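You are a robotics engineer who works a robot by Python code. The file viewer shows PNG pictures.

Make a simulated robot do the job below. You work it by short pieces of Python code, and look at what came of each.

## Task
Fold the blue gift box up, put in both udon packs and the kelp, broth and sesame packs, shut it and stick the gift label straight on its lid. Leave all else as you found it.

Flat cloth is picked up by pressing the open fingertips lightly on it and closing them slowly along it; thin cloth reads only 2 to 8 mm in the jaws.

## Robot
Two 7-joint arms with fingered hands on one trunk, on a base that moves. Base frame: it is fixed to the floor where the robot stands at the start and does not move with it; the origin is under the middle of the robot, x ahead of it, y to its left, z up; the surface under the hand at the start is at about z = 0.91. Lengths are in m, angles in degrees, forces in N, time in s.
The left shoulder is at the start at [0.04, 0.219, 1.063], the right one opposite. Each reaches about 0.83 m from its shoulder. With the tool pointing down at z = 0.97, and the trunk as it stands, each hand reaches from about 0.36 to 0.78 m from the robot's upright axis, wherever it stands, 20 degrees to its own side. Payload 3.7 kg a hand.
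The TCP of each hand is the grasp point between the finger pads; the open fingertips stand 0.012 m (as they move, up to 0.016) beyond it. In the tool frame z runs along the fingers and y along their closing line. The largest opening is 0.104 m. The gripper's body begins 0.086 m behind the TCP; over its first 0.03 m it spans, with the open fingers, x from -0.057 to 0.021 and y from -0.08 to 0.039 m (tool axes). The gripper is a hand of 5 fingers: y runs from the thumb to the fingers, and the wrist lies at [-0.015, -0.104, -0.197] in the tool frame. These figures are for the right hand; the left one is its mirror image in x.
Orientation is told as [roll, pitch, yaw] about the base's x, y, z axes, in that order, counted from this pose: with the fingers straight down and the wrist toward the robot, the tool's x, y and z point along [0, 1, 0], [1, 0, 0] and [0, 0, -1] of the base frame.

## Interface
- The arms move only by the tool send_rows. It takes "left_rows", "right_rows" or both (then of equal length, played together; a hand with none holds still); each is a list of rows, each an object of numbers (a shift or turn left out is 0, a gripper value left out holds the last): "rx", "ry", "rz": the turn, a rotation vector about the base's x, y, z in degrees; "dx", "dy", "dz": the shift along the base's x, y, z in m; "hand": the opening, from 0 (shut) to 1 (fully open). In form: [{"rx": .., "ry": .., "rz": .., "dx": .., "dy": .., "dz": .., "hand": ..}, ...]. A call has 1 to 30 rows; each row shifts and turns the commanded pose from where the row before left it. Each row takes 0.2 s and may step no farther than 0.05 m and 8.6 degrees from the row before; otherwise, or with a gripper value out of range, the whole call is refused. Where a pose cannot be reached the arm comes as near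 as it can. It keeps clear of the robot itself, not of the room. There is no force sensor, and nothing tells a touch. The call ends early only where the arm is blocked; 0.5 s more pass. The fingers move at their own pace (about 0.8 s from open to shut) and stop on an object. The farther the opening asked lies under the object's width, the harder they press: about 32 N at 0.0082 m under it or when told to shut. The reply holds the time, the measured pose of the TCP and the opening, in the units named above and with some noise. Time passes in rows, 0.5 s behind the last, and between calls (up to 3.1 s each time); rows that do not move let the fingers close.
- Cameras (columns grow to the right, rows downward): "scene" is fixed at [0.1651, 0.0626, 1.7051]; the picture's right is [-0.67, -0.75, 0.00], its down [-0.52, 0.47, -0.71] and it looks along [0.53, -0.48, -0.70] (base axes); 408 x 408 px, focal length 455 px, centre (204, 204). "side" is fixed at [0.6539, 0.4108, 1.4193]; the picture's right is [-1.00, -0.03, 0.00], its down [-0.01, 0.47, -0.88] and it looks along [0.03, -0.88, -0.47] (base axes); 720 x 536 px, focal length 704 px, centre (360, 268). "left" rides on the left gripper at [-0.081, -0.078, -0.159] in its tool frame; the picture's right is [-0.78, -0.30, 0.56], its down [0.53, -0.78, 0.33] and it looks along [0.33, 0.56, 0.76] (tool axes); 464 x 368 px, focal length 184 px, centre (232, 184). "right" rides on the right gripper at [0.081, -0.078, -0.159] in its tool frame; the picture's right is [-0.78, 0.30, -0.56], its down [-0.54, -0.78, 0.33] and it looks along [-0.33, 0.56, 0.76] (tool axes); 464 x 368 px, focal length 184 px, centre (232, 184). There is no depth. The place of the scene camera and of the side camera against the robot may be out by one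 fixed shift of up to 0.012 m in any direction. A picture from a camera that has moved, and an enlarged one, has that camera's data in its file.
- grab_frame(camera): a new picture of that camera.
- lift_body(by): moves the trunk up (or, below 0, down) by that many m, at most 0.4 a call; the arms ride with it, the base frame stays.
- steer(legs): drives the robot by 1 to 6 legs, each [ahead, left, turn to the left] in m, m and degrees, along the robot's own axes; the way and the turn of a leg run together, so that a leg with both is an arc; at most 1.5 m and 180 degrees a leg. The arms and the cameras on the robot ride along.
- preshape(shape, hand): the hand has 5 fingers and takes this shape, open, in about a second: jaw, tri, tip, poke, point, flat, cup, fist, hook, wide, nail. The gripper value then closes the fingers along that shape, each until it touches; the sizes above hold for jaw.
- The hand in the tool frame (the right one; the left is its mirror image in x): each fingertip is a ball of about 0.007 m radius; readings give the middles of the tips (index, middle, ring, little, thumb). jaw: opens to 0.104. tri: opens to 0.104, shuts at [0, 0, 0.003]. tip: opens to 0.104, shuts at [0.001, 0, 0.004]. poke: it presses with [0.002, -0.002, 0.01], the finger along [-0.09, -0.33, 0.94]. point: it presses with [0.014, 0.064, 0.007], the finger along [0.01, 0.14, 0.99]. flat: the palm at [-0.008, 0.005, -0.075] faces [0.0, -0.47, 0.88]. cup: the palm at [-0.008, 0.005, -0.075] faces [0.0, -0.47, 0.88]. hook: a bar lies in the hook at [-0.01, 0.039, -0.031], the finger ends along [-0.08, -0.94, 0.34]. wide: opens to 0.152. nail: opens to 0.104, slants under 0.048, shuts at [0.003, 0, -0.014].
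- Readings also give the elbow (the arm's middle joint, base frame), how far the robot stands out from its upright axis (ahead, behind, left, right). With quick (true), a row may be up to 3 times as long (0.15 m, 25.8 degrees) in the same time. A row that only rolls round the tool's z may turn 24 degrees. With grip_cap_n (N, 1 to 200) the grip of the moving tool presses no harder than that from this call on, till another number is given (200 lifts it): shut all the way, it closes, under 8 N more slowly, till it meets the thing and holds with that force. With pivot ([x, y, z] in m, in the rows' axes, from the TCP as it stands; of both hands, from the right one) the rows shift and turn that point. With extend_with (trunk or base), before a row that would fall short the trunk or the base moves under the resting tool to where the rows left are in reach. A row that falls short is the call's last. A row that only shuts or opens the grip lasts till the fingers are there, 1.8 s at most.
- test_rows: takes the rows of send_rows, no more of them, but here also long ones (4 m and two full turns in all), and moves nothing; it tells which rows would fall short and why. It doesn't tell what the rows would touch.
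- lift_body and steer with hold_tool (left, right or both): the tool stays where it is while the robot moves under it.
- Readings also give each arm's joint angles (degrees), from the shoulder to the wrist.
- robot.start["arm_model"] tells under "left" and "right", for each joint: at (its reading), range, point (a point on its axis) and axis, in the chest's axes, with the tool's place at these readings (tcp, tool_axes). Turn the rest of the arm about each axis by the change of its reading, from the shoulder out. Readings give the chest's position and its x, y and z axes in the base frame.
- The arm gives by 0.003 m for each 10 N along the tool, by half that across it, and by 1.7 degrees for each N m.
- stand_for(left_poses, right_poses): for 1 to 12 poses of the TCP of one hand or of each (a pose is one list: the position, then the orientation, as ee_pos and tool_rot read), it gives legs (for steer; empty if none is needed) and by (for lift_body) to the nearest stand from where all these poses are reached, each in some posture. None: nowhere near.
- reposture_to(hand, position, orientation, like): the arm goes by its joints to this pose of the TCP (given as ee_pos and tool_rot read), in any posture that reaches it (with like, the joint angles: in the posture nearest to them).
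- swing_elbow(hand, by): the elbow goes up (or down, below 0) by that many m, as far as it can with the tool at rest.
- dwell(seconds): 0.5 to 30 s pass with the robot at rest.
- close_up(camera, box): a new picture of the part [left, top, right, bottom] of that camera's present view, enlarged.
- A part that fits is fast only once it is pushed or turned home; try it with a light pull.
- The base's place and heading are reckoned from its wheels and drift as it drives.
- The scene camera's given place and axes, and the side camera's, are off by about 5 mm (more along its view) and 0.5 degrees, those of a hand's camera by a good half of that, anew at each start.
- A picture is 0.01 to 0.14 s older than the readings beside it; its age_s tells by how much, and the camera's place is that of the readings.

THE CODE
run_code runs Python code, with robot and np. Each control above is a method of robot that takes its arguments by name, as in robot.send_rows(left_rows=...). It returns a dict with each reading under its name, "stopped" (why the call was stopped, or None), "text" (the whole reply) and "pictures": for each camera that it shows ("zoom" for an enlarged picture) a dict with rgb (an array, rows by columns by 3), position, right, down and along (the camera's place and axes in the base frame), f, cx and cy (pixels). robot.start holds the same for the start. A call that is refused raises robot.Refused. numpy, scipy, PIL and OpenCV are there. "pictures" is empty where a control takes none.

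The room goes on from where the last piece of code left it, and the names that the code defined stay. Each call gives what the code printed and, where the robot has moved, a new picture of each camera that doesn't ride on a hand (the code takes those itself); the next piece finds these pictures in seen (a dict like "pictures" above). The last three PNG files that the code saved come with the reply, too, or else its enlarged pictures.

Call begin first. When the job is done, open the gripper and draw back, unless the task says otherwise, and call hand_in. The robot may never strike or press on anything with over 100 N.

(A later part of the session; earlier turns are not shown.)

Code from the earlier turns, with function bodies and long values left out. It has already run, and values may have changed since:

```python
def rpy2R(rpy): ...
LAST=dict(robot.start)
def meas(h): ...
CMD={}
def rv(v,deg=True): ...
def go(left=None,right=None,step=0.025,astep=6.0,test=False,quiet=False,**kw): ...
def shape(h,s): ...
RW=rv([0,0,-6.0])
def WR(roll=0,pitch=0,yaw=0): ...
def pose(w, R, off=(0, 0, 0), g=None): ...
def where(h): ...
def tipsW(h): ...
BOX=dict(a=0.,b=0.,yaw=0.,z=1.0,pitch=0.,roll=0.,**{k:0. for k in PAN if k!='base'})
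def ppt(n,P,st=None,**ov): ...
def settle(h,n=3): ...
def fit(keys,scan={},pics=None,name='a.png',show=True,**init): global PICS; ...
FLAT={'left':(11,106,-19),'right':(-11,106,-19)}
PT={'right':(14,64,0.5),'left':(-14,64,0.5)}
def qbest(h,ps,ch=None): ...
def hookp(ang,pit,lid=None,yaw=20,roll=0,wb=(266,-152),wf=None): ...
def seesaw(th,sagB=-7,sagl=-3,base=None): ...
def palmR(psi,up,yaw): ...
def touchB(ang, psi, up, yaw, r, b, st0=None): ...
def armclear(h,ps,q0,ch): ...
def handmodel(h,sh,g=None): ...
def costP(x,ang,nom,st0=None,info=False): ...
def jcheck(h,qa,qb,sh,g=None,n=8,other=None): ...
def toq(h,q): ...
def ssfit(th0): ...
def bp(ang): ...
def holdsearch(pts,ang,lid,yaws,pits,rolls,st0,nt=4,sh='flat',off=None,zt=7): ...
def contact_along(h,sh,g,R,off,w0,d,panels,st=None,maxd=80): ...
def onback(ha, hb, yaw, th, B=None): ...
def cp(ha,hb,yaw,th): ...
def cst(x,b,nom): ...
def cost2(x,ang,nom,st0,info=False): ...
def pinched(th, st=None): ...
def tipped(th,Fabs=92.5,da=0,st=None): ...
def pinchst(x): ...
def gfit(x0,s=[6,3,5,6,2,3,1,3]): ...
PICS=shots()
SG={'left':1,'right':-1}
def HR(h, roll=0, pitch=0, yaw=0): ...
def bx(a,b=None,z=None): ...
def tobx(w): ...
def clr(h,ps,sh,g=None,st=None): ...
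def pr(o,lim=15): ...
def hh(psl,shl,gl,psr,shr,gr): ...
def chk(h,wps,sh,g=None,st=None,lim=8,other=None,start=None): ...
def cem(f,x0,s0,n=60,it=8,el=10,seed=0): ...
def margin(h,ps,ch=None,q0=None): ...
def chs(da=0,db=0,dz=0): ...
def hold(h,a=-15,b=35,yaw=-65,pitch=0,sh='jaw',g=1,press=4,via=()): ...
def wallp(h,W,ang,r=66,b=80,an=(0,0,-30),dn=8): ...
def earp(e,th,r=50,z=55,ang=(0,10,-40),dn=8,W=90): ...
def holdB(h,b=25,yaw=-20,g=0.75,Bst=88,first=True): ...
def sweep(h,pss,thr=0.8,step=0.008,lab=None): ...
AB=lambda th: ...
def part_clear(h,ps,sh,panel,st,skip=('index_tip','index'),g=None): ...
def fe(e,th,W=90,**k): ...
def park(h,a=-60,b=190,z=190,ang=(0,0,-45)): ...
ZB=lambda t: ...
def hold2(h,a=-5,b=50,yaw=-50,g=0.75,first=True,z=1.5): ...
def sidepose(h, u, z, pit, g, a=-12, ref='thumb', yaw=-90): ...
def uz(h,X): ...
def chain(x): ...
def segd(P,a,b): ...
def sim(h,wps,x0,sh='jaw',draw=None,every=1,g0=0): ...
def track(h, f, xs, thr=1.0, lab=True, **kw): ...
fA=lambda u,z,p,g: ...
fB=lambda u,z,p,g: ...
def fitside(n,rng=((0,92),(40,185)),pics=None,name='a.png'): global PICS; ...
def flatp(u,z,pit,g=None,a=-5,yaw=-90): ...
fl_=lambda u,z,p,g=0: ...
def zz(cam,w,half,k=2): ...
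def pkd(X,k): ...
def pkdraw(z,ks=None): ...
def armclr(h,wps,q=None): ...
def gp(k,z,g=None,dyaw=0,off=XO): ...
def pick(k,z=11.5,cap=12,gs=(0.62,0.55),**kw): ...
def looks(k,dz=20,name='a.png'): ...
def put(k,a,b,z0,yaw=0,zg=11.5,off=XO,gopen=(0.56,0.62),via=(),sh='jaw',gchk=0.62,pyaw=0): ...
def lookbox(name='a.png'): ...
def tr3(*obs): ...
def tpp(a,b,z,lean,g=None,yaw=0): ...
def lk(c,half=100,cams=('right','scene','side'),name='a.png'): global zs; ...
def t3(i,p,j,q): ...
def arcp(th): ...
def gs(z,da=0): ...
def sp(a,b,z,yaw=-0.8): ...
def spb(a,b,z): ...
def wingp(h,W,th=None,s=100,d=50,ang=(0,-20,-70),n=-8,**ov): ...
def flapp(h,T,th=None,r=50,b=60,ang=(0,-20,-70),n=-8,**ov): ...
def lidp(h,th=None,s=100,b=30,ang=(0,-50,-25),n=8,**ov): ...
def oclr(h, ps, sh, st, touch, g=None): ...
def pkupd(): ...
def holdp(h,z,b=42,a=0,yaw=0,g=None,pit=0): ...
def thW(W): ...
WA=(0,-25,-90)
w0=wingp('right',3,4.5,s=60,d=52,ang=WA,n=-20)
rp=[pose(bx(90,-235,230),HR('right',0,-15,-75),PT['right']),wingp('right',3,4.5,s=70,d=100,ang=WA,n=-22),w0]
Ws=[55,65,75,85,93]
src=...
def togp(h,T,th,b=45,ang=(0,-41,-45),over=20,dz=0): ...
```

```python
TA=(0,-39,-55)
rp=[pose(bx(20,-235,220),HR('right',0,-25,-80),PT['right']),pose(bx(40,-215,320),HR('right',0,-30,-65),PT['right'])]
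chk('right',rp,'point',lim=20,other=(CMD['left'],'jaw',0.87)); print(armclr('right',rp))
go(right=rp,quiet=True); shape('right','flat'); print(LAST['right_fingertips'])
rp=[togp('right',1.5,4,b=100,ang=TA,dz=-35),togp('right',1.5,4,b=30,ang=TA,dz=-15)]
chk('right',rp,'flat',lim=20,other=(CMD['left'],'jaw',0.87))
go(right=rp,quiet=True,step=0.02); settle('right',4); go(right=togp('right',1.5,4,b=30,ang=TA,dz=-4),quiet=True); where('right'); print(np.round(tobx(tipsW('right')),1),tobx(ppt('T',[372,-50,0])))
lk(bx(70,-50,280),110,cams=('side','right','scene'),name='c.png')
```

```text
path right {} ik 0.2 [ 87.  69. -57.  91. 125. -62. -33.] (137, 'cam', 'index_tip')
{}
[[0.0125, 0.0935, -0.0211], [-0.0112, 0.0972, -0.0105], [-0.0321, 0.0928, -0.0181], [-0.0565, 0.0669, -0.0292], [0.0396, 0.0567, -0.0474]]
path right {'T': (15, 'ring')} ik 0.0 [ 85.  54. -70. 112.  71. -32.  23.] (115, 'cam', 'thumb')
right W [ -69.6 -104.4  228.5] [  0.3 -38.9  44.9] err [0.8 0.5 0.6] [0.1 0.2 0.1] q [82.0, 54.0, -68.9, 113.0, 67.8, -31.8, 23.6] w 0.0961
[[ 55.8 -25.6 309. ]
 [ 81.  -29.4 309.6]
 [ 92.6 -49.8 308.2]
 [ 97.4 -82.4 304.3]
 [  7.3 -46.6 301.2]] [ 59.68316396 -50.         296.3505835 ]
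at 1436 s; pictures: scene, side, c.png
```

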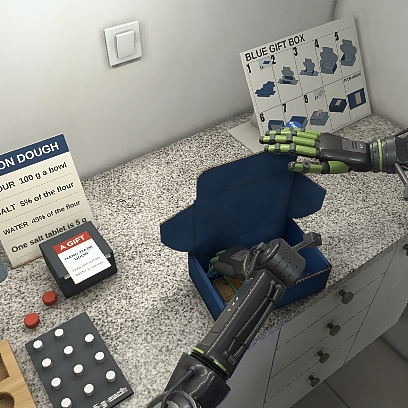

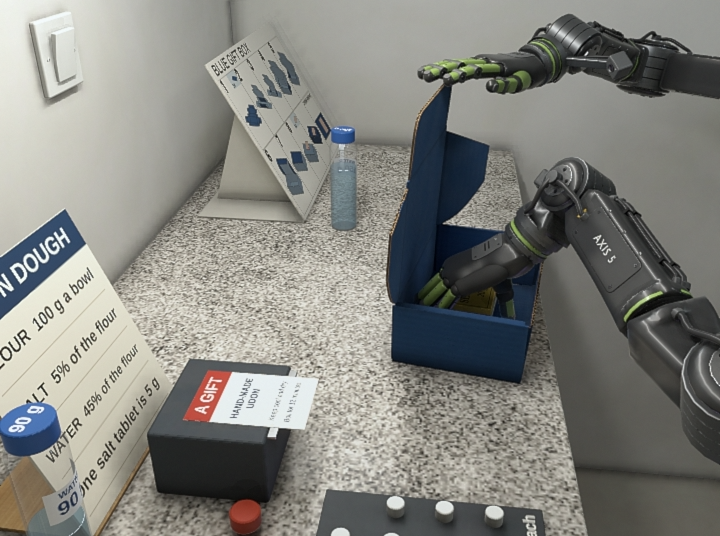

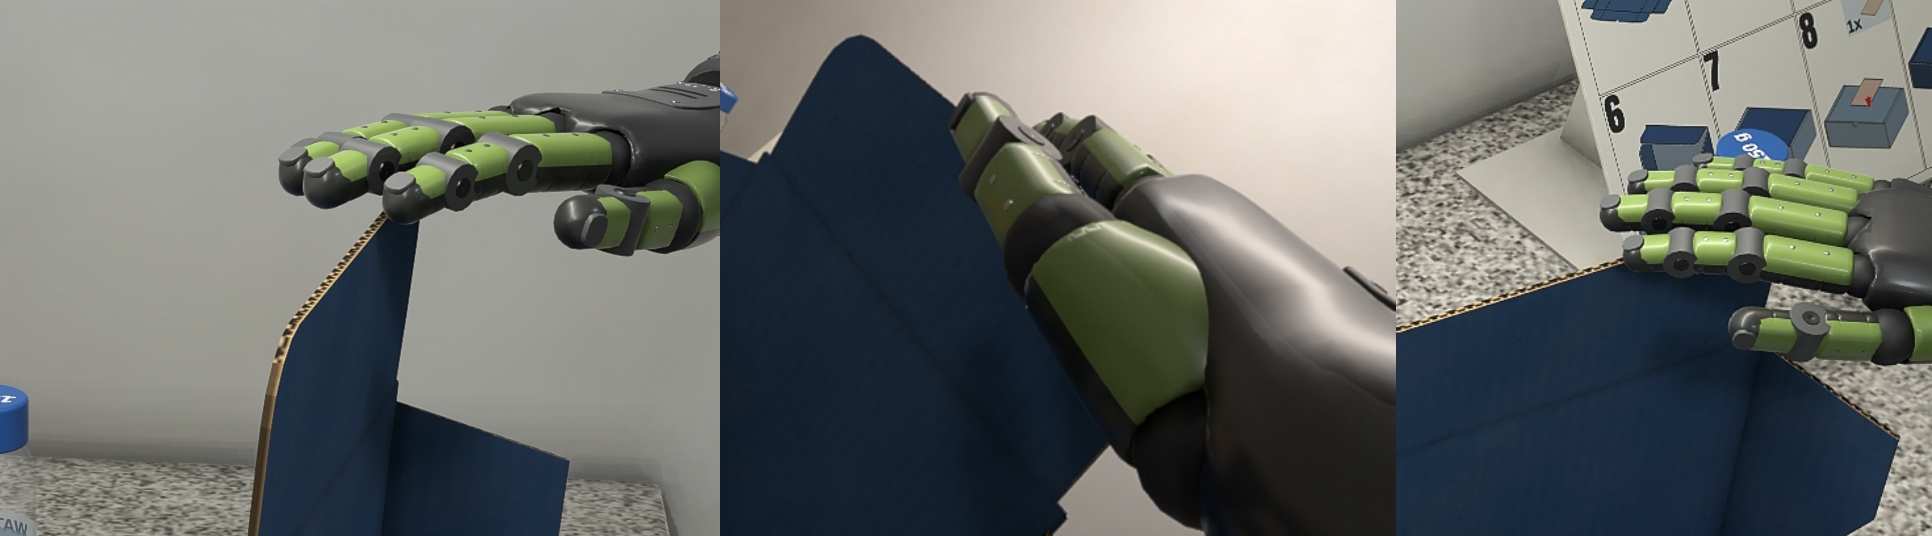

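```python
src='''
def togp(h,T,th,b=20,ang=(0,-39,-55),over=32,dz=0):
    e=tobx(ppt('T',[372,SG[h]*b,0],T=T,lid=th))
    return pose(bx(e[0]+over,e[1],e[2]+9-dz),HR(h,*ang),FLAT[h])
'''
open('lib9.py','a').write(src); exec(src)
go(right=togp('right',1.5,4,dz=-4),quiet=True)
seq=[(1.5,4,2),(1.5,4,5),(3,6,5),(4,9,6),(12,7,7),(20,6,9),(30,5,10)]
sweep('right',[togp('right',T,th,dz=dz) for T,th,dz in seq],lab=seq,thr=3.0,step=0.005)
fit(['a','b','yaw','B','lid','T'],scan={'lid':(-10,25),'T':(-10,50)},T=25)
```

```text
[((1.5, 4, 2), 0.31), ((1.5, 4, 5), 0.62), ((3, 6, 5), 0.74), ((4, 9, 6), 0.97), ((12, 7, 7), 0.92), ((20, 6, 9), 1.31), ((30, 5, 10), 2.15)]
BOX {'a': -86.2, 'b': -18.2, 'yaw': -9.9, 'F': 89.2, 'B': 89.8, 'FL': 94.1, 'FR': 97.3, 'BL': 94.2, 'BR': 91.5, 'lid': 14.0, 'WL': 1.8, 'WR': 52.0, 'T': 10.0, 'L': 88.0, 'SL': 88.8, 'IL': 89.3, 'R': 90.0, 'SR': 89.8, 'IR': 89.9}
at 1443 s; pictures: scene, side, a.png
```

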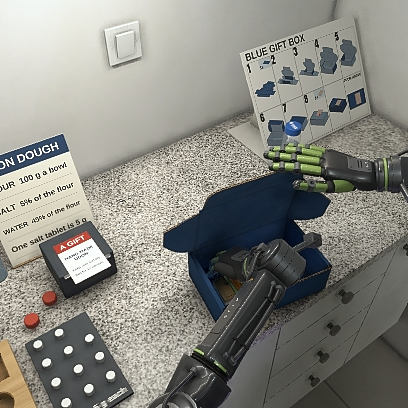

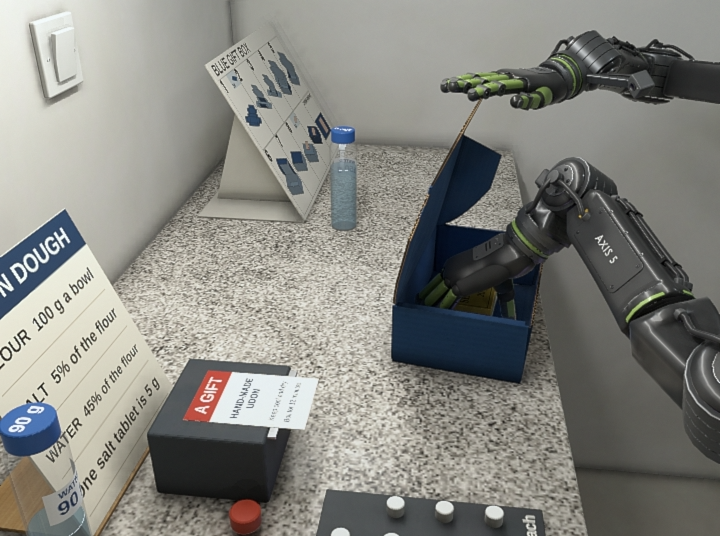

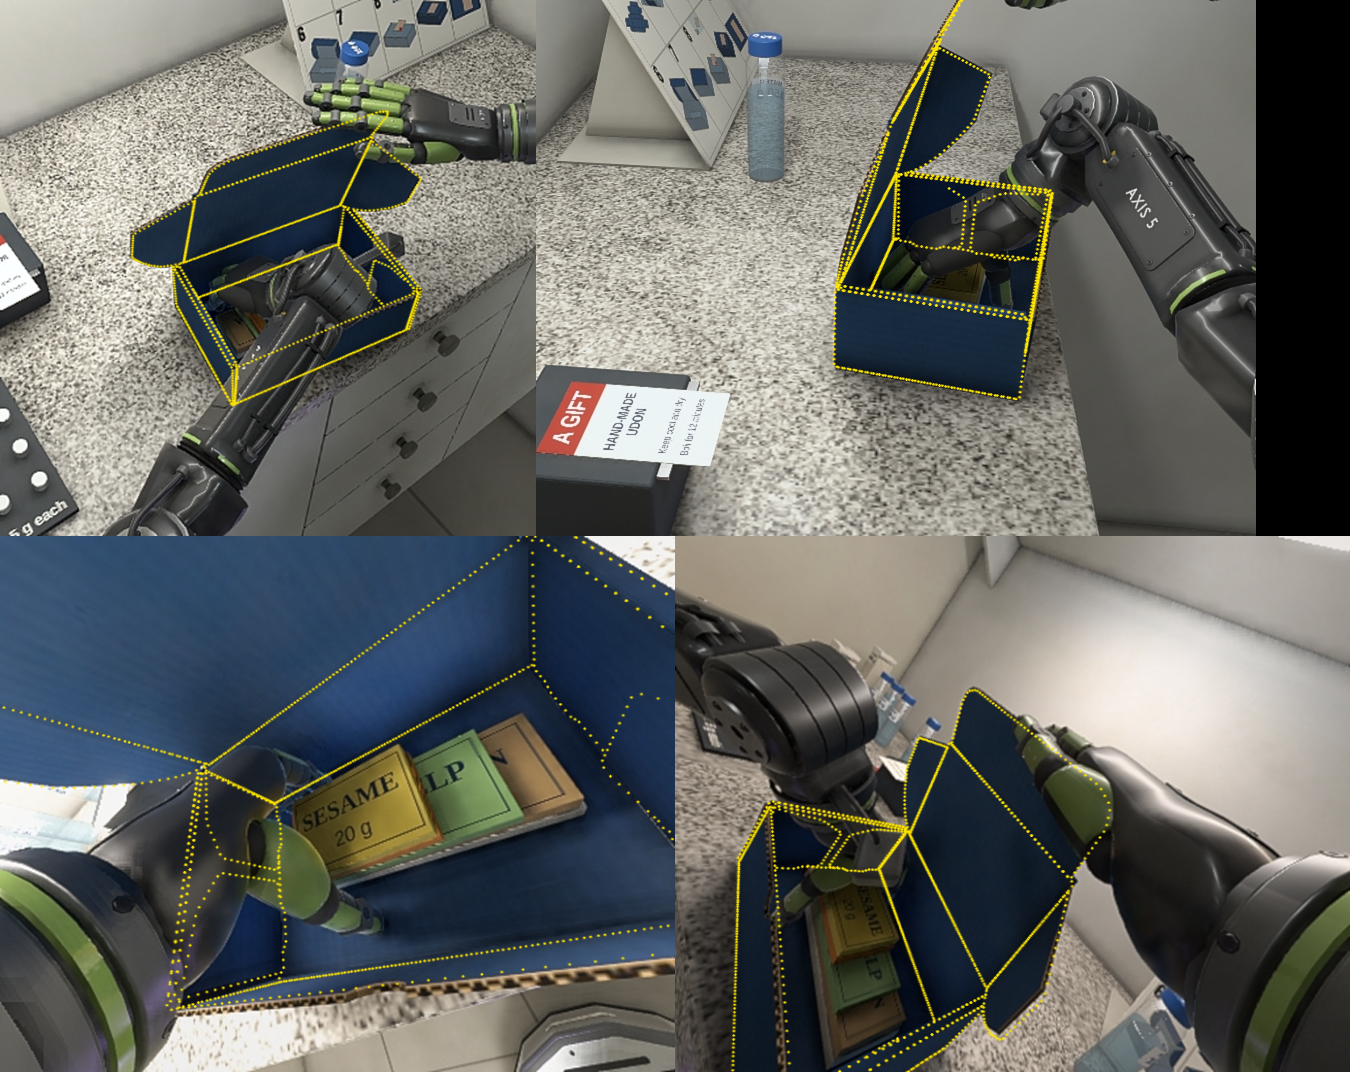

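```python
Rb=RW@rv([0,0,BOX['yaw']]); p0,R0=CMD['right']
ds=[4,8,12,16]
sweep('right',[(p0+Rb@np.array([0.35*d,0,-0.94*d])/1000,R0) for d in ds],lab=ds,thr=3.8,step=0.004)
fit(['a','b','yaw','B','lid','T'],scan={'T':(0,60),'lid':(-10,25)},T=35,lid=6)
```

```text
LOAD [(4, 55.57)]
BOX {'a': -86.7, 'b': -18.4, 'yaw': -9.9, 'F': 89.2, 'B': 89.8, 'FL': 94.1, 'FR': 97.3, 'BL': 94.2, 'BR': 91.5, 'lid': 0.1, 'WL': 1.8, 'WR': 52.0, 'T': 38.0, 'L': 88.0, 'SL': 88.8, 'IL': 89.3, 'R': 90.0, 'SR': 89.8, 'IR': 89.9}
at 1444 s; pictures: scene, side, a.png
```

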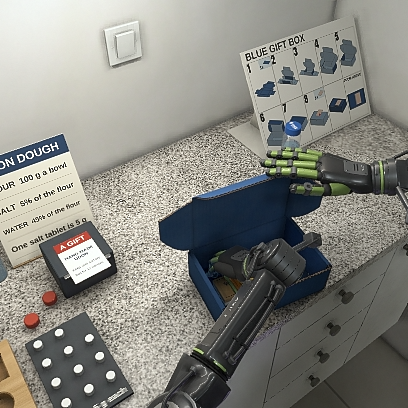

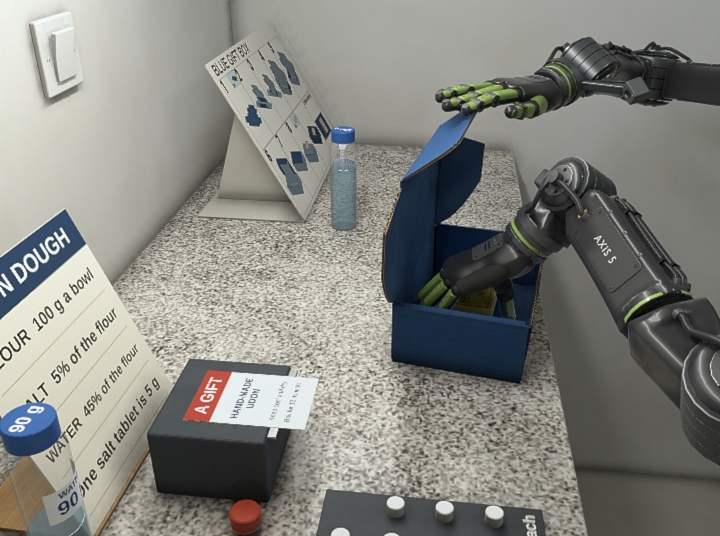

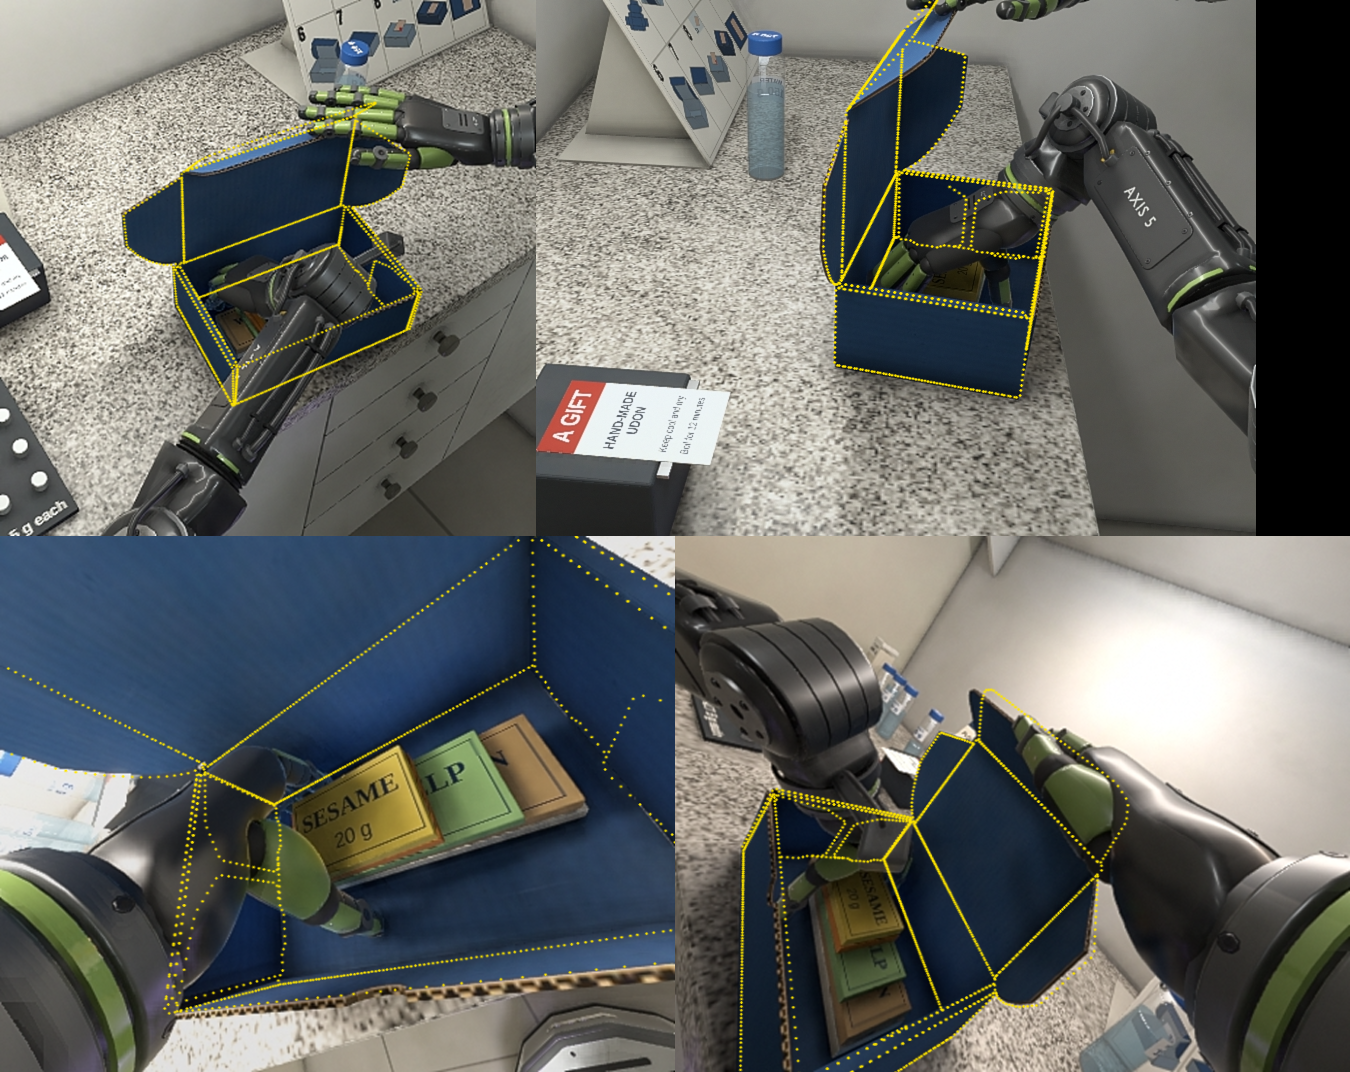

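```python
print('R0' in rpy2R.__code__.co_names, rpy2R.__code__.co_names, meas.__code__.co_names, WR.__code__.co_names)
R0=np.array([[0,1,0],[1,0,0],[0,0,-1.]])
where('right'); where('left')
fit(['a','b','yaw','B','lid','T'],pics=PICS,scan={'T':(30,70)},T=50,lid=0)
```

```text
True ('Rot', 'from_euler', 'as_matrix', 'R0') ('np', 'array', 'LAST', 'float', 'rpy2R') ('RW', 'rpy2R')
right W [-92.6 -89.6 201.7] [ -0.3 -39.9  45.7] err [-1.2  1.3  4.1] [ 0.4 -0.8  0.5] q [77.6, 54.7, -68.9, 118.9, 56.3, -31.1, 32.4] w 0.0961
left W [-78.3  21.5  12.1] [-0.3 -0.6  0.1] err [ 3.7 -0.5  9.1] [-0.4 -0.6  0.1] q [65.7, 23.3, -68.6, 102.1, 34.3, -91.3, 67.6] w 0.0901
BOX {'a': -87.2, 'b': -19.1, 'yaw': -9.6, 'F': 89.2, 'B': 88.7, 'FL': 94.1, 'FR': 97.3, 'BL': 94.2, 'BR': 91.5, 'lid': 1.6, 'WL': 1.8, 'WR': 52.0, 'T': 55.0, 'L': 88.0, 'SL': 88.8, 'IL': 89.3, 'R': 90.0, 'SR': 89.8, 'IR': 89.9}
at 1444 s; pictures: a.png
```

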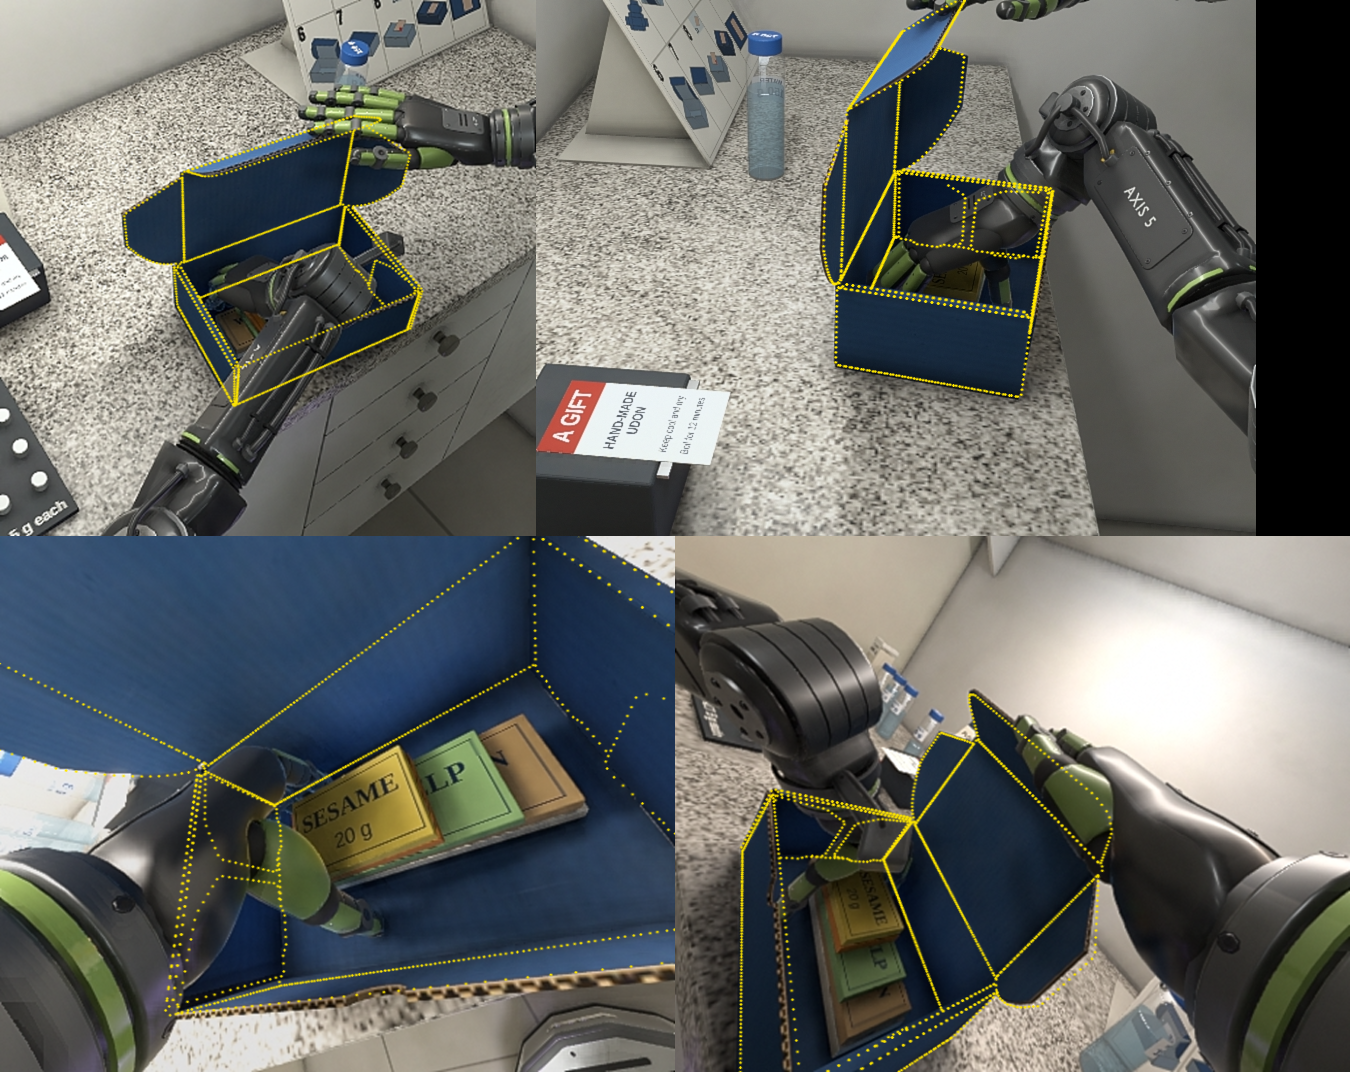

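```python
pA,RA=CMD['right']
stp=[(3,-10),(7,-20),(11,-29)]
pss=[(pA+Rb@np.array([da,0,dz])/1000,RA) for da,dz in stp]
print([hh(meas('left')[:2],'jaw',0.87,p,'flat',None) for p in pss])
sweep('right',pss,lab=stp,thr=2.5,step=0.005)
fit(['a','b','yaw','B','lid','T'],scan={'lid':(-15,10),'T':(60,100)},T=85,lid=-6,B=86)
fit(['a','b','yaw','B','lid','T'],pics=PICS,scan={'T':(60,100)})
```

```text
[(52, 'cam', 'thumb'), (46, 'cam', 'thumb'), (42, 'cam', 'thumb')]
[((3, -10), 0.62), ((7, -20), 0.52), ((11, -29), 0.42)]
BOX {'a': -86.0, 'b': -19.4, 'yaw': -10.0, 'F': 89.2, 'B': 88.2, 'FL': 94.1, 'FR': 97.3, 'BL': 94.2, 'BR': 91.5, 'lid': 4.4, 'WL': 1.8, 'WR': 52.0, 'T': 70.0, 'L': 88.0, 'SL': 88.8, 'IL': 89.3, 'R': 90.0, 'SR': 89.8, 'IR': 89.9}
BOX {'a': -85.9, 'b': -19.3, 'yaw': -10.0, 'F': 89.2, 'B': 88.2, 'FL': 94.1, 'FR': 97.3, 'BL': 94.2, 'BR': 91.5, 'lid': 4.5, 'WL': 1.8, 'WR': 52.0, 'T': 78.1, 'L': 88.0, 'SL': 88.8, 'IL': 89.3, 'R': 90.0, 'SR': 89.8, 'IR': 89.9}
at 1447 s; pictures: scene, side, a.png
```

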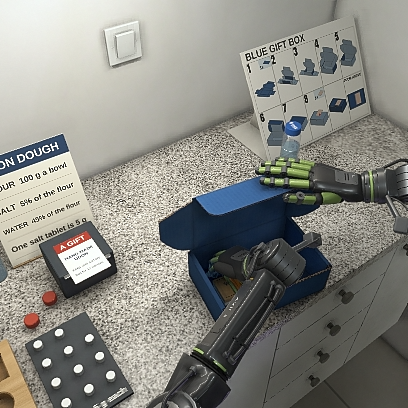

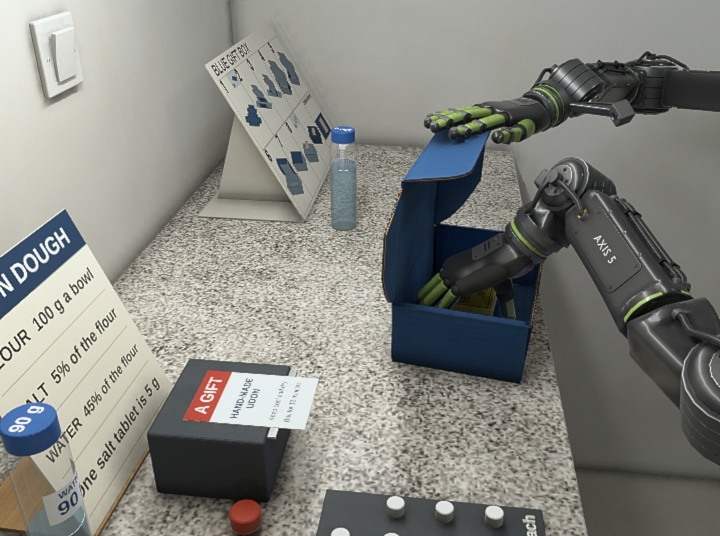

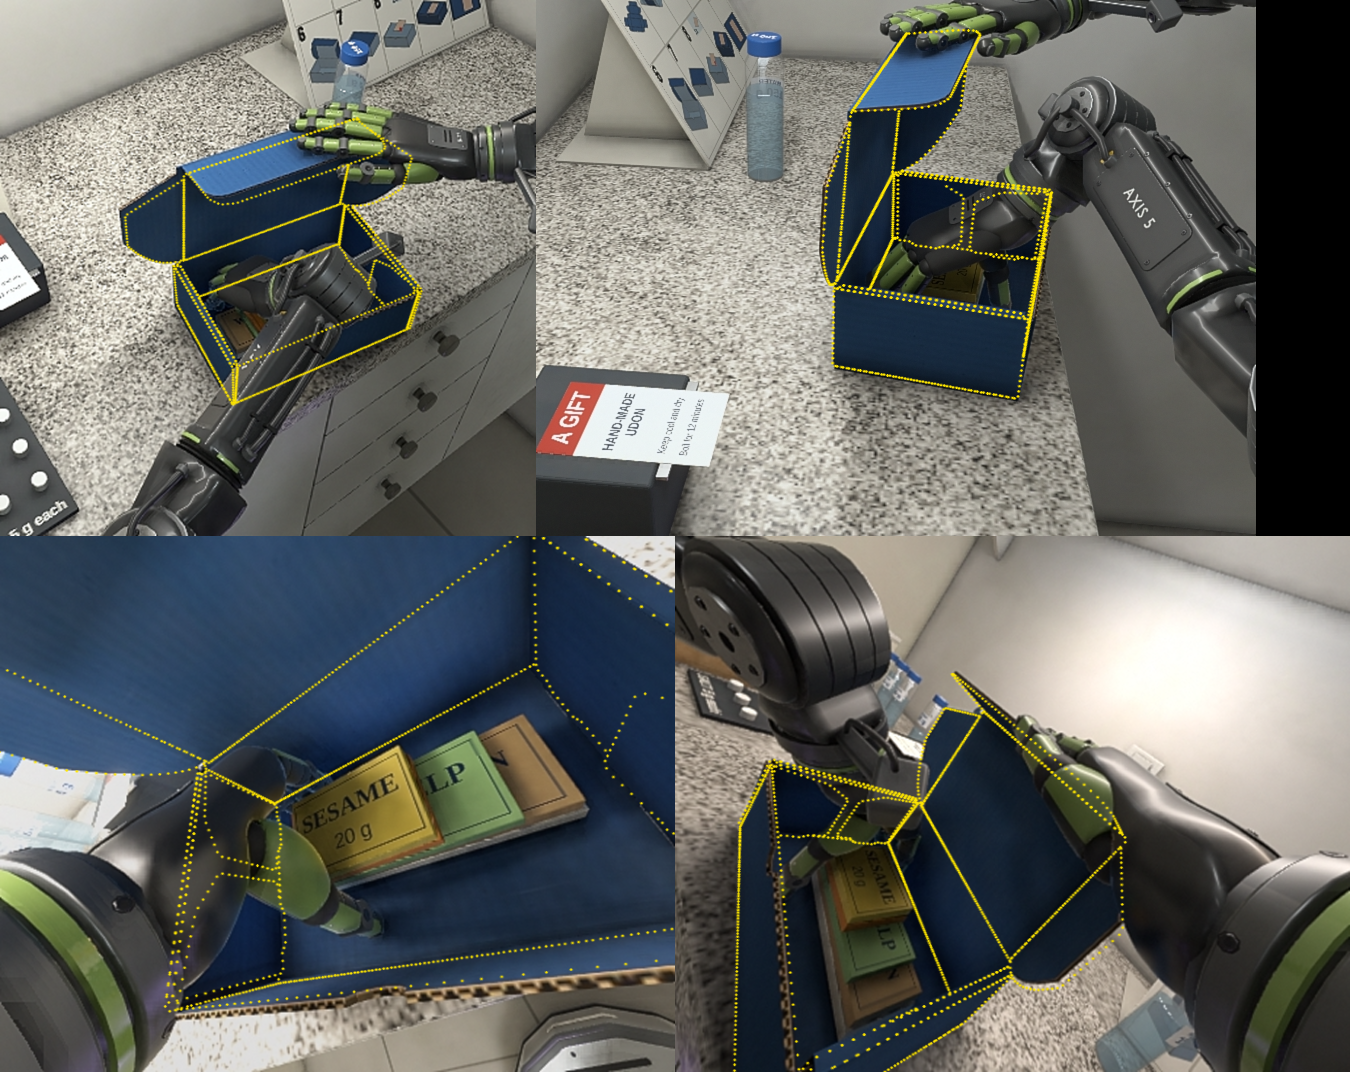

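```python
print(np.round(tobx(tipsW('right')),1)); print(tobx(ppt('T',[[301,0,0],[372,0,0]])))
pA,RA=CMD['right']
stp=[(-12,-1),(-24,-4),(-28,-9),(-29,-13)]
pss=[(pA+Rb@np.array([da,0,dz])/1000,RA) for da,dz in stp]
print([hh(meas('left')[:2],'jaw',0.87,p,'flat',None) for p in pss])
sweep('right',pss,lab=stp,thr=2.0,step=0.005); print(np.round(tobx(tipsW('right')),1))
fit(['a','b','yaw','B','lid','T','WR'],scan={'lid':(-10,20),'T':(70,105)},T=88)
```

```text
[[ 41.3 -12.4 250.1]
 [ 65.6 -17.5 253. ]
 [ 78.5 -38.  250.7]
 [ 82.5 -70.5 247.2]
 [ -7.7 -35.  243.5]]
[[ 71.56935315  -0.         225.80209633]
 [  1.49091781  -0.         237.20441625]]
[(34, 'cam', 'thumb'), (26, 'cam', 'thumb'), (20, 'cam', 'thumb'), (16, 'cam', 'thumb')]
[((-12, -1), 0.2), ((-24, -4), 0.19), ((-28, -9), 0.28), ((-29, -13), 0.22)]
[[ 13.4 -16.1 236.3]
 [ 37.4 -19.5 238.1]
 [ 50.4 -40.  235.9]
 [ 54.2 -72.6 232.5]
 [-35.9 -36.9 229. ]]
BOX {'a': -85.0, 'b': -19.2, 'yaw': -9.7, 'F': 89.2, 'B': 90.1, 'FL': 94.1, 'FR': 97.3, 'BL': 94.2, 'BR': 91.5, 'lid': 11.8, 'WL': 1.8, 'WR': 52.5, 'T': 73.7, 'L': 88.0, 'SL': 88.8, 'IL': 89.3, 'R': 90.0, 'SR': 89.8, 'IR': 89.9}
at 1451 s; pictures: scene, side, a.png
```

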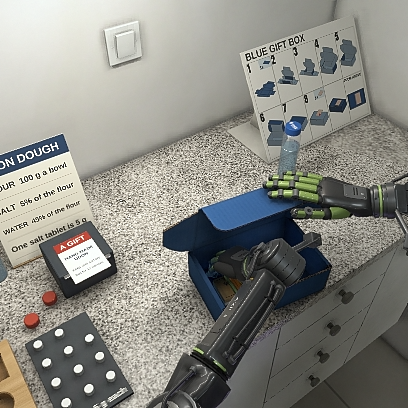

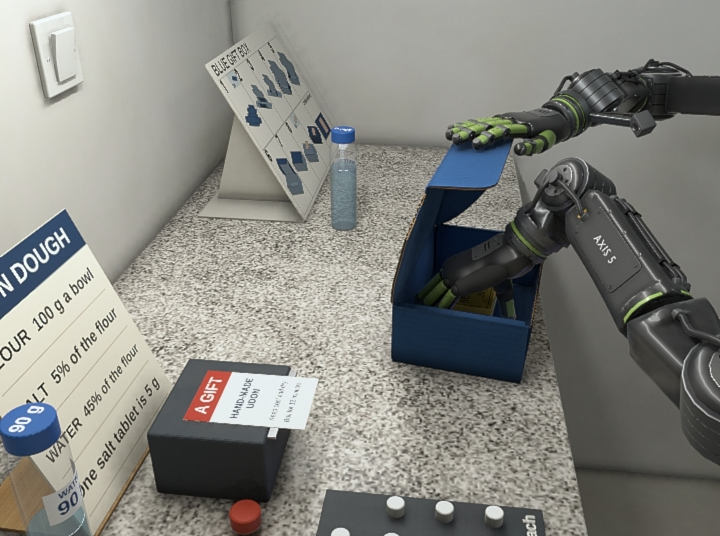

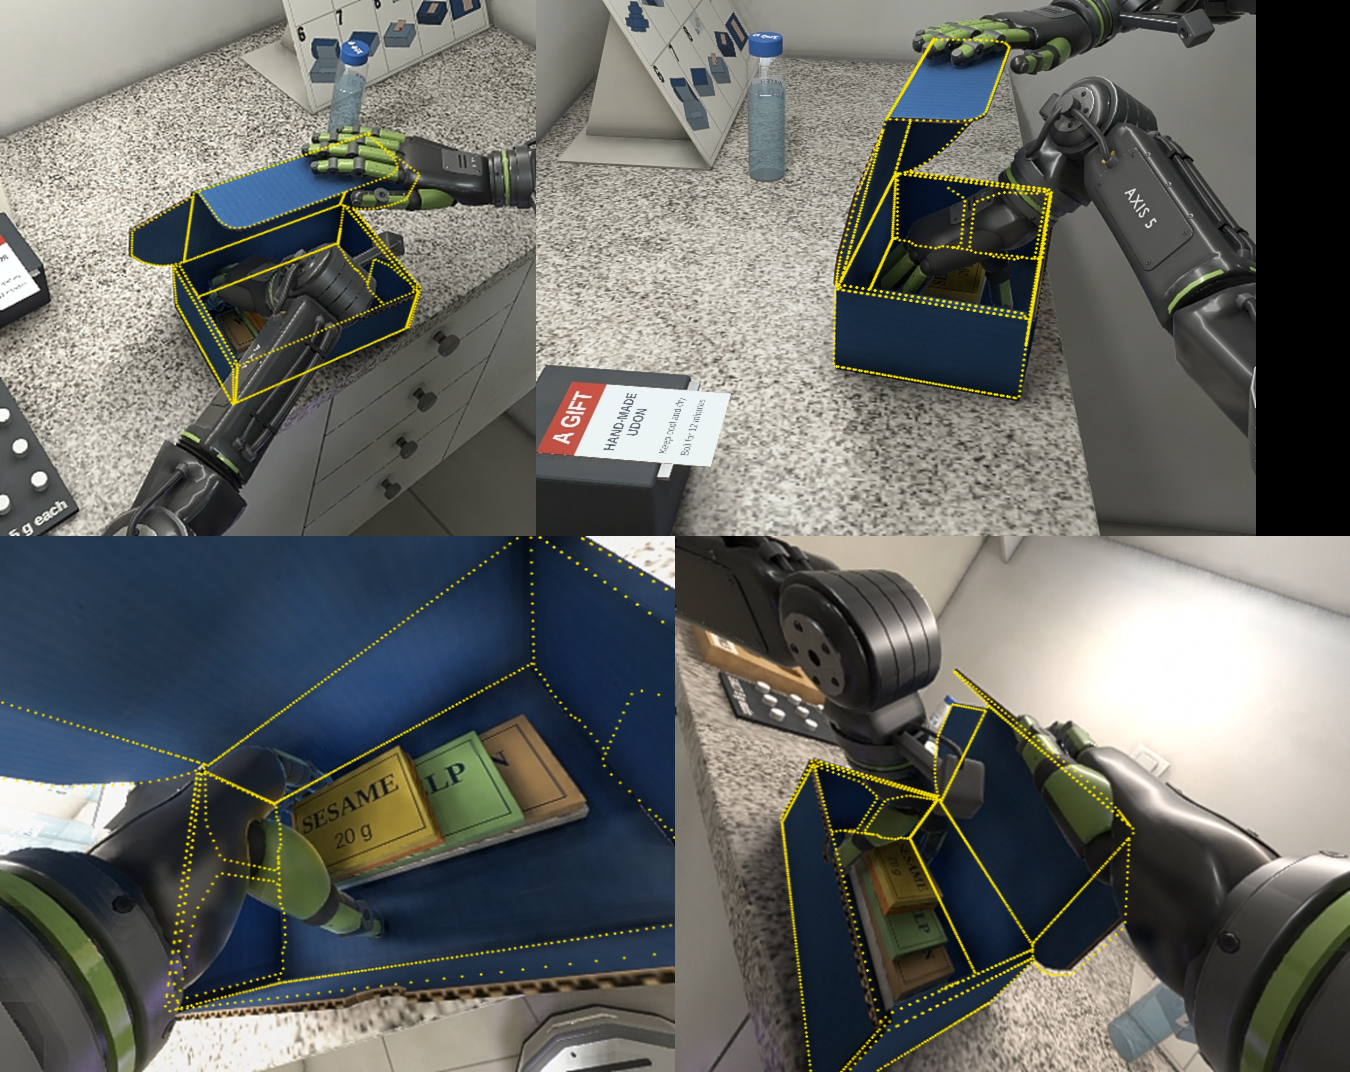

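```python
pA,RA=CMD['right']
stp=[(12,1),(24,1),(34,1)]
sweep('right',[(pA+Rb@np.array([da,0,dz])/1000,RA) for da,dz in stp],lab=stp,thr=2.0,step=0.005)
fit(['a','b','yaw','B','lid','T'],scan={'lid':(-10,20),'T':(70,105)},T=85,lid=0,show=False)
stp=[(38,20),(46,45),(50,70)]
go(right=[(pA+Rb@np.array([da,0,dz])/1000,RA) for da,dz in stp],quiet=True,step=0.012)
rp=[pose(bx(40,-200,320),HR('right',0,-30,-50),FLAT['right']),park('right',-10,230,230,(0,0,-30))]
chk('right',rp,'flat',st={'T':45,'lid':3},lim=20,other=(CMD['left'],'jaw',0.87)); print(armclr('right',rp))
go(right=rp,quiet=True)
fit(['a','b','yaw','B','lid','T','WR'],scan={'lid':(-10,20),'T':(30,70)},T=48,lid=2)
```

```text
[((12, 1), 0.31), ((24, 1), 0.15), ((34, 1), 0.17)]
BOX {'a': -85.4, 'b': -19.5, 'yaw': -9.9, 'F': 89.2, 'B': 89.7, 'FL': 94.1, 'FR': 97.3, 'BL': 94.2, 'BR': 91.5, 'lid': 0.7, 'WL': 1.8, 'WR': 52.5, 'T': 88.2, 'L': 88.0, 'SL': 88.8, 'IL': 89.3, 'R': 90.0, 'SR': 89.8, 'IR': 89.9}
path right {'T': (18, 'thumb')} ik 0.0 [102.  58. -72. 109.  86. -83.  31.] (108, 'cam', 'thumb')
{}
BOX {'a': -85.9, 'b': -19.5, 'yaw': -9.8, 'F': 89.2, 'B': 89.2, 'FL': 94.1, 'FR': 97.3, 'BL': 94.2, 'BR': 91.5, 'lid': -0.2, 'WL': 1.8, 'WR': 52.5, 'T': 60.0, 'L': 88.0, 'SL': 88.8, 'IL': 89.3, 'R': 90.0, 'SR': 89.8, 'IR': 89.9}
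at 1459 s; pictures: scene, side, a.png
```

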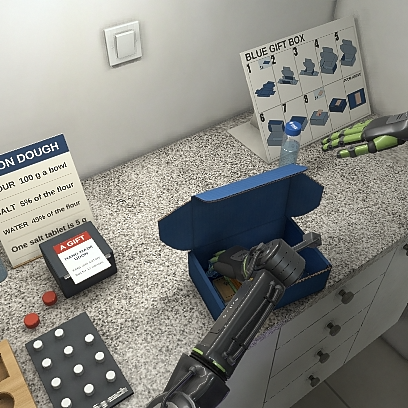

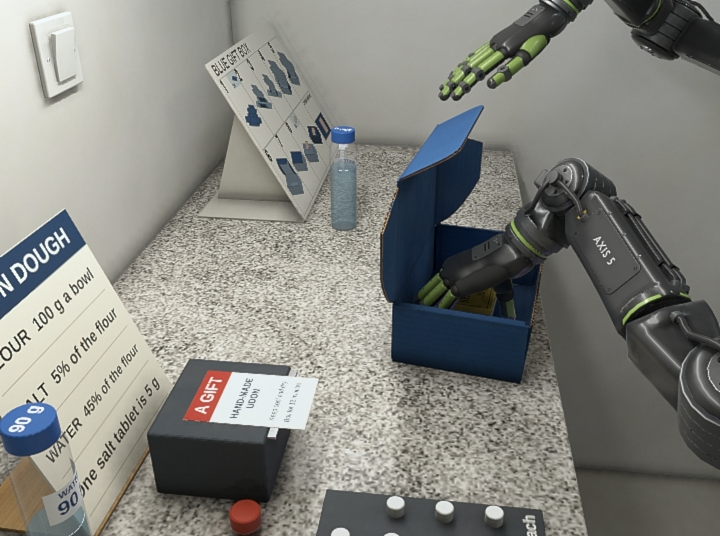

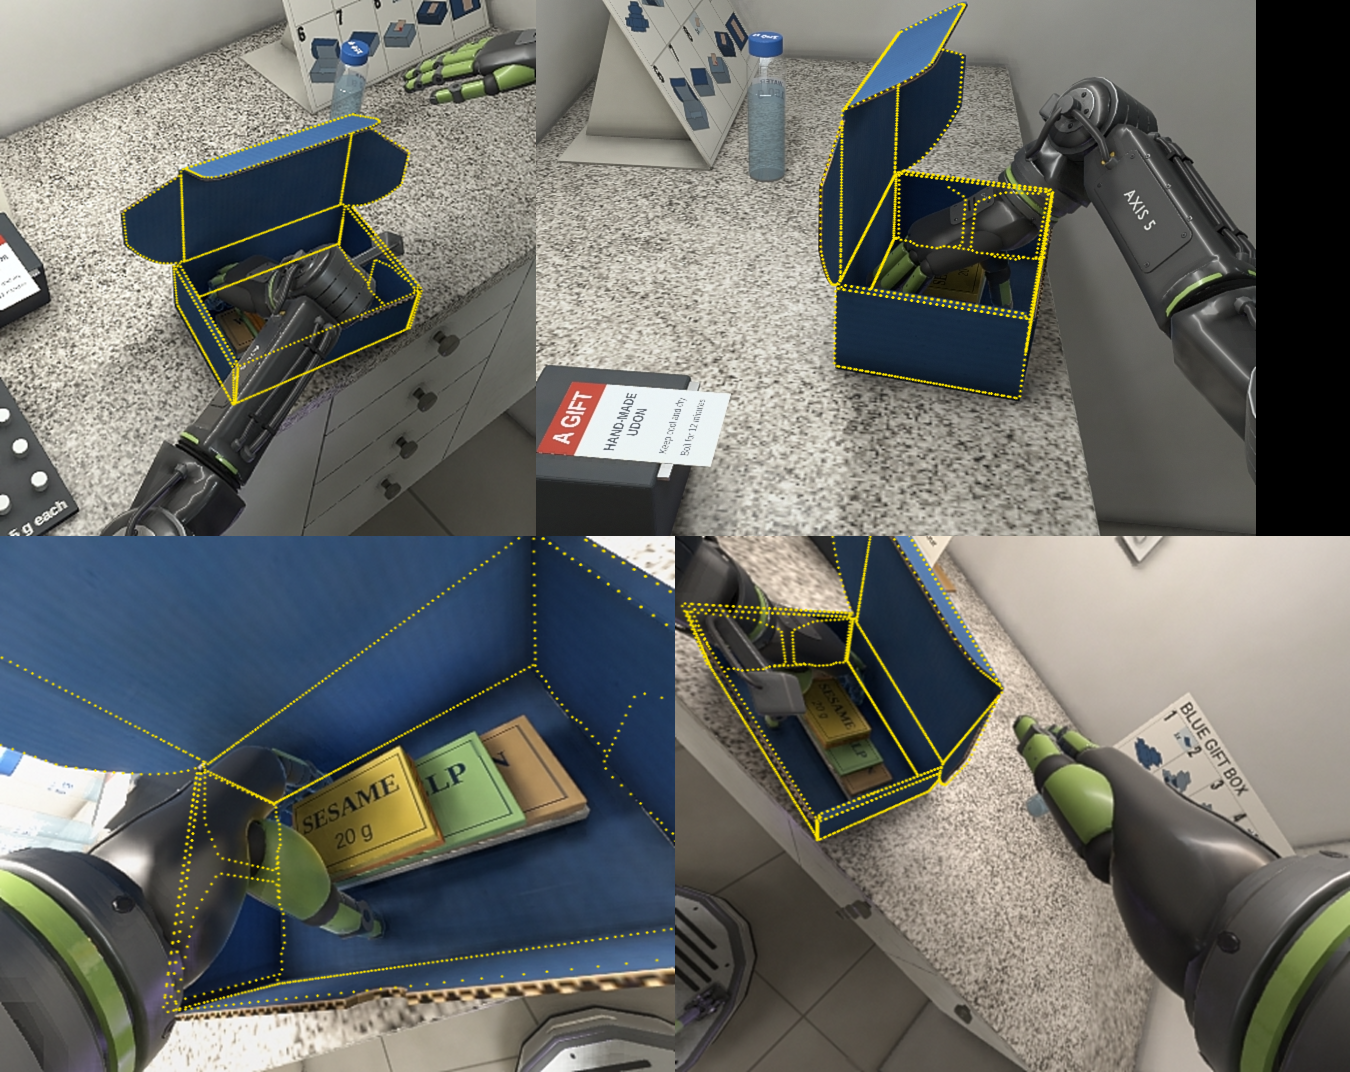

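```python
pA,RA=CMD['left']
lp=[(pA+[0,0,0.022],RA),holdp('left',60,a=0),holdp('left',115,a=-4),holdp('left',150,a=-30,b=70,yaw=-10),park('left',-40,230,200,(0,0,-35))]
chk('left',lp[1:],'jaw',0.87,lim=15,start=lp[0])
go(left=lp[0],quiet=True,step=0.006); go(left=lp[1:],quiet=True,step=0.02)
Rp=WR(0,-10,10); w0=bx(-76-30,-95,40)
rp=[pose(bx(-110,-170,150),Rp,FLAT['right']),pose(w0,Rp,FLAT['right'])]
chk('right',rp,'flat',lim=20); print(armclr('right',rp), margin('right',rp[-1])[0])
go(right=rp,test=True);
fit(['a','b','yaw','B','lid','T','WR'],show=False)
```

```text
path left {'F': (14, 'thumb_tip'), 'B': (9, 'middle'), 'BL': (13, 'little'), 'lid': (9, 'middle'), 'IL': (14, 'little'), 'packs': (10, 'index')} ik 0.2 [ 78.  49. -43.  92.  86. -91.  -5.] 
path right {} ik 79.9 [  80.   26. -101.  142.   34. -105.  104.] 
{} -47.90392368249604
right hand would fall short: row 6, 7, 8, 9, 10, 11 (row 6: joint 4 at its end (1 is at the shoulder); short by 0.005 m and 0.0 degrees; the last pose is in reach with the trunk moved by -0.25 m; with extend_with the robot looks for a place from which the rows are in reach)
right fingertips at the last pose, as now bent (base frame): [[0.387, -0.436, 0.953], [0.399, -0.458, 0.95], [0.392, -0.481, 0.954], [0.37, -0.505, 0.962], [0.341, -0.411, 0.969]]
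BOX {'a': -86.0, 'b': -18.9, 'yaw': -9.6, 'F': 89.2, 'B': 89.1, 'FL': 94.1, 'FR': 97.3, 'BL': 94.2, 'BR': 91.5, 'lid': 0.4, 'WL': 1.8, 'WR': 52.6, 'T': 60.8, 'L': 88.0, 'SL': 88.8, 'IL': 89.3, 'R': 90.0, 'SR': 89.8, 'IR': 89.9}
at 1465 s; pictures: scene, side, 2344_zoom.png, 2345_zoom.png
```

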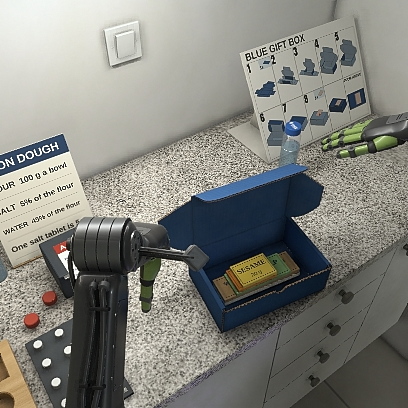

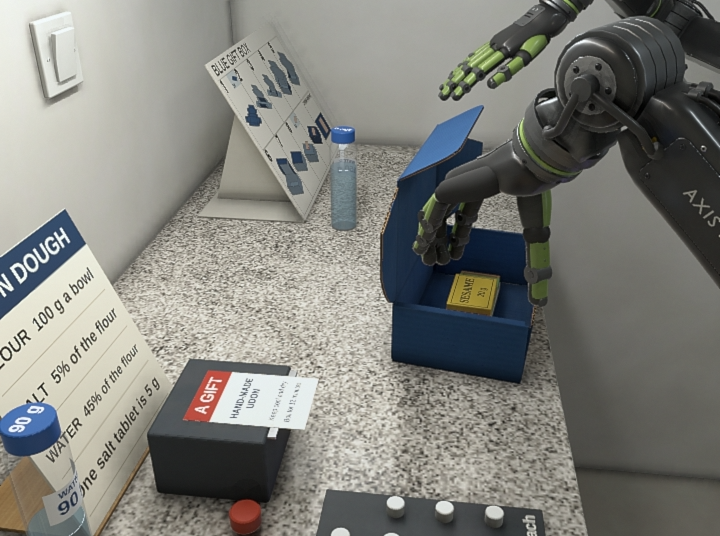

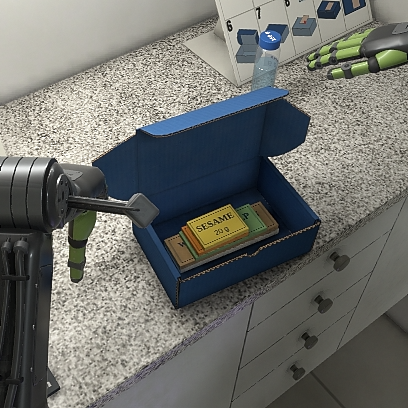

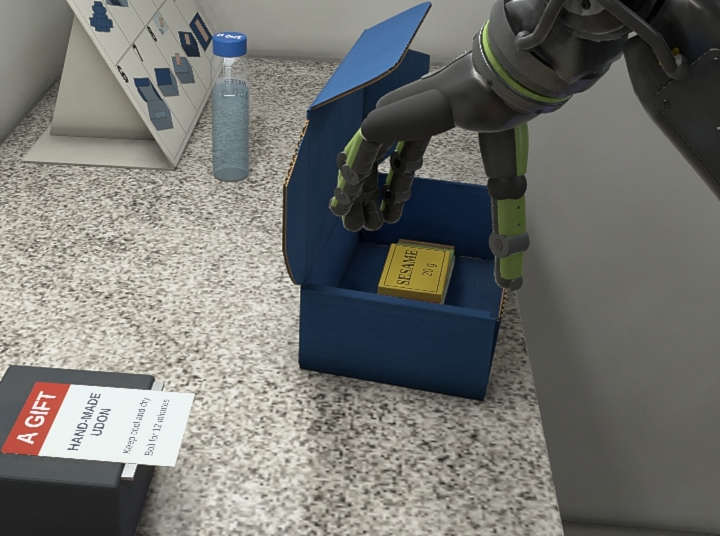

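```python
shape('right','point'); shape('left','point')
for ang in [(0,10,-20),(0,10,-40),(0,0,-50),(0,-5,-60)]:
    ps=pose(bx(-76-9,-97,60),HR('right',*ang),PT['right']); print(ang,oclr('right',ps,'point',{},['F']),round(margin('right',ps)[0]))
```

```text
(0, 10, -20) (9.1, 'F', 'index') 10
(0, 10, -40) (8.6, 'F', 'index') 13
(0, 0, -50) (9.1, 'IR', 'index') 10
(0, -5, -60) (8.1, 'IR', 'index') 13
at 1467 s; pictures: scene, side
```

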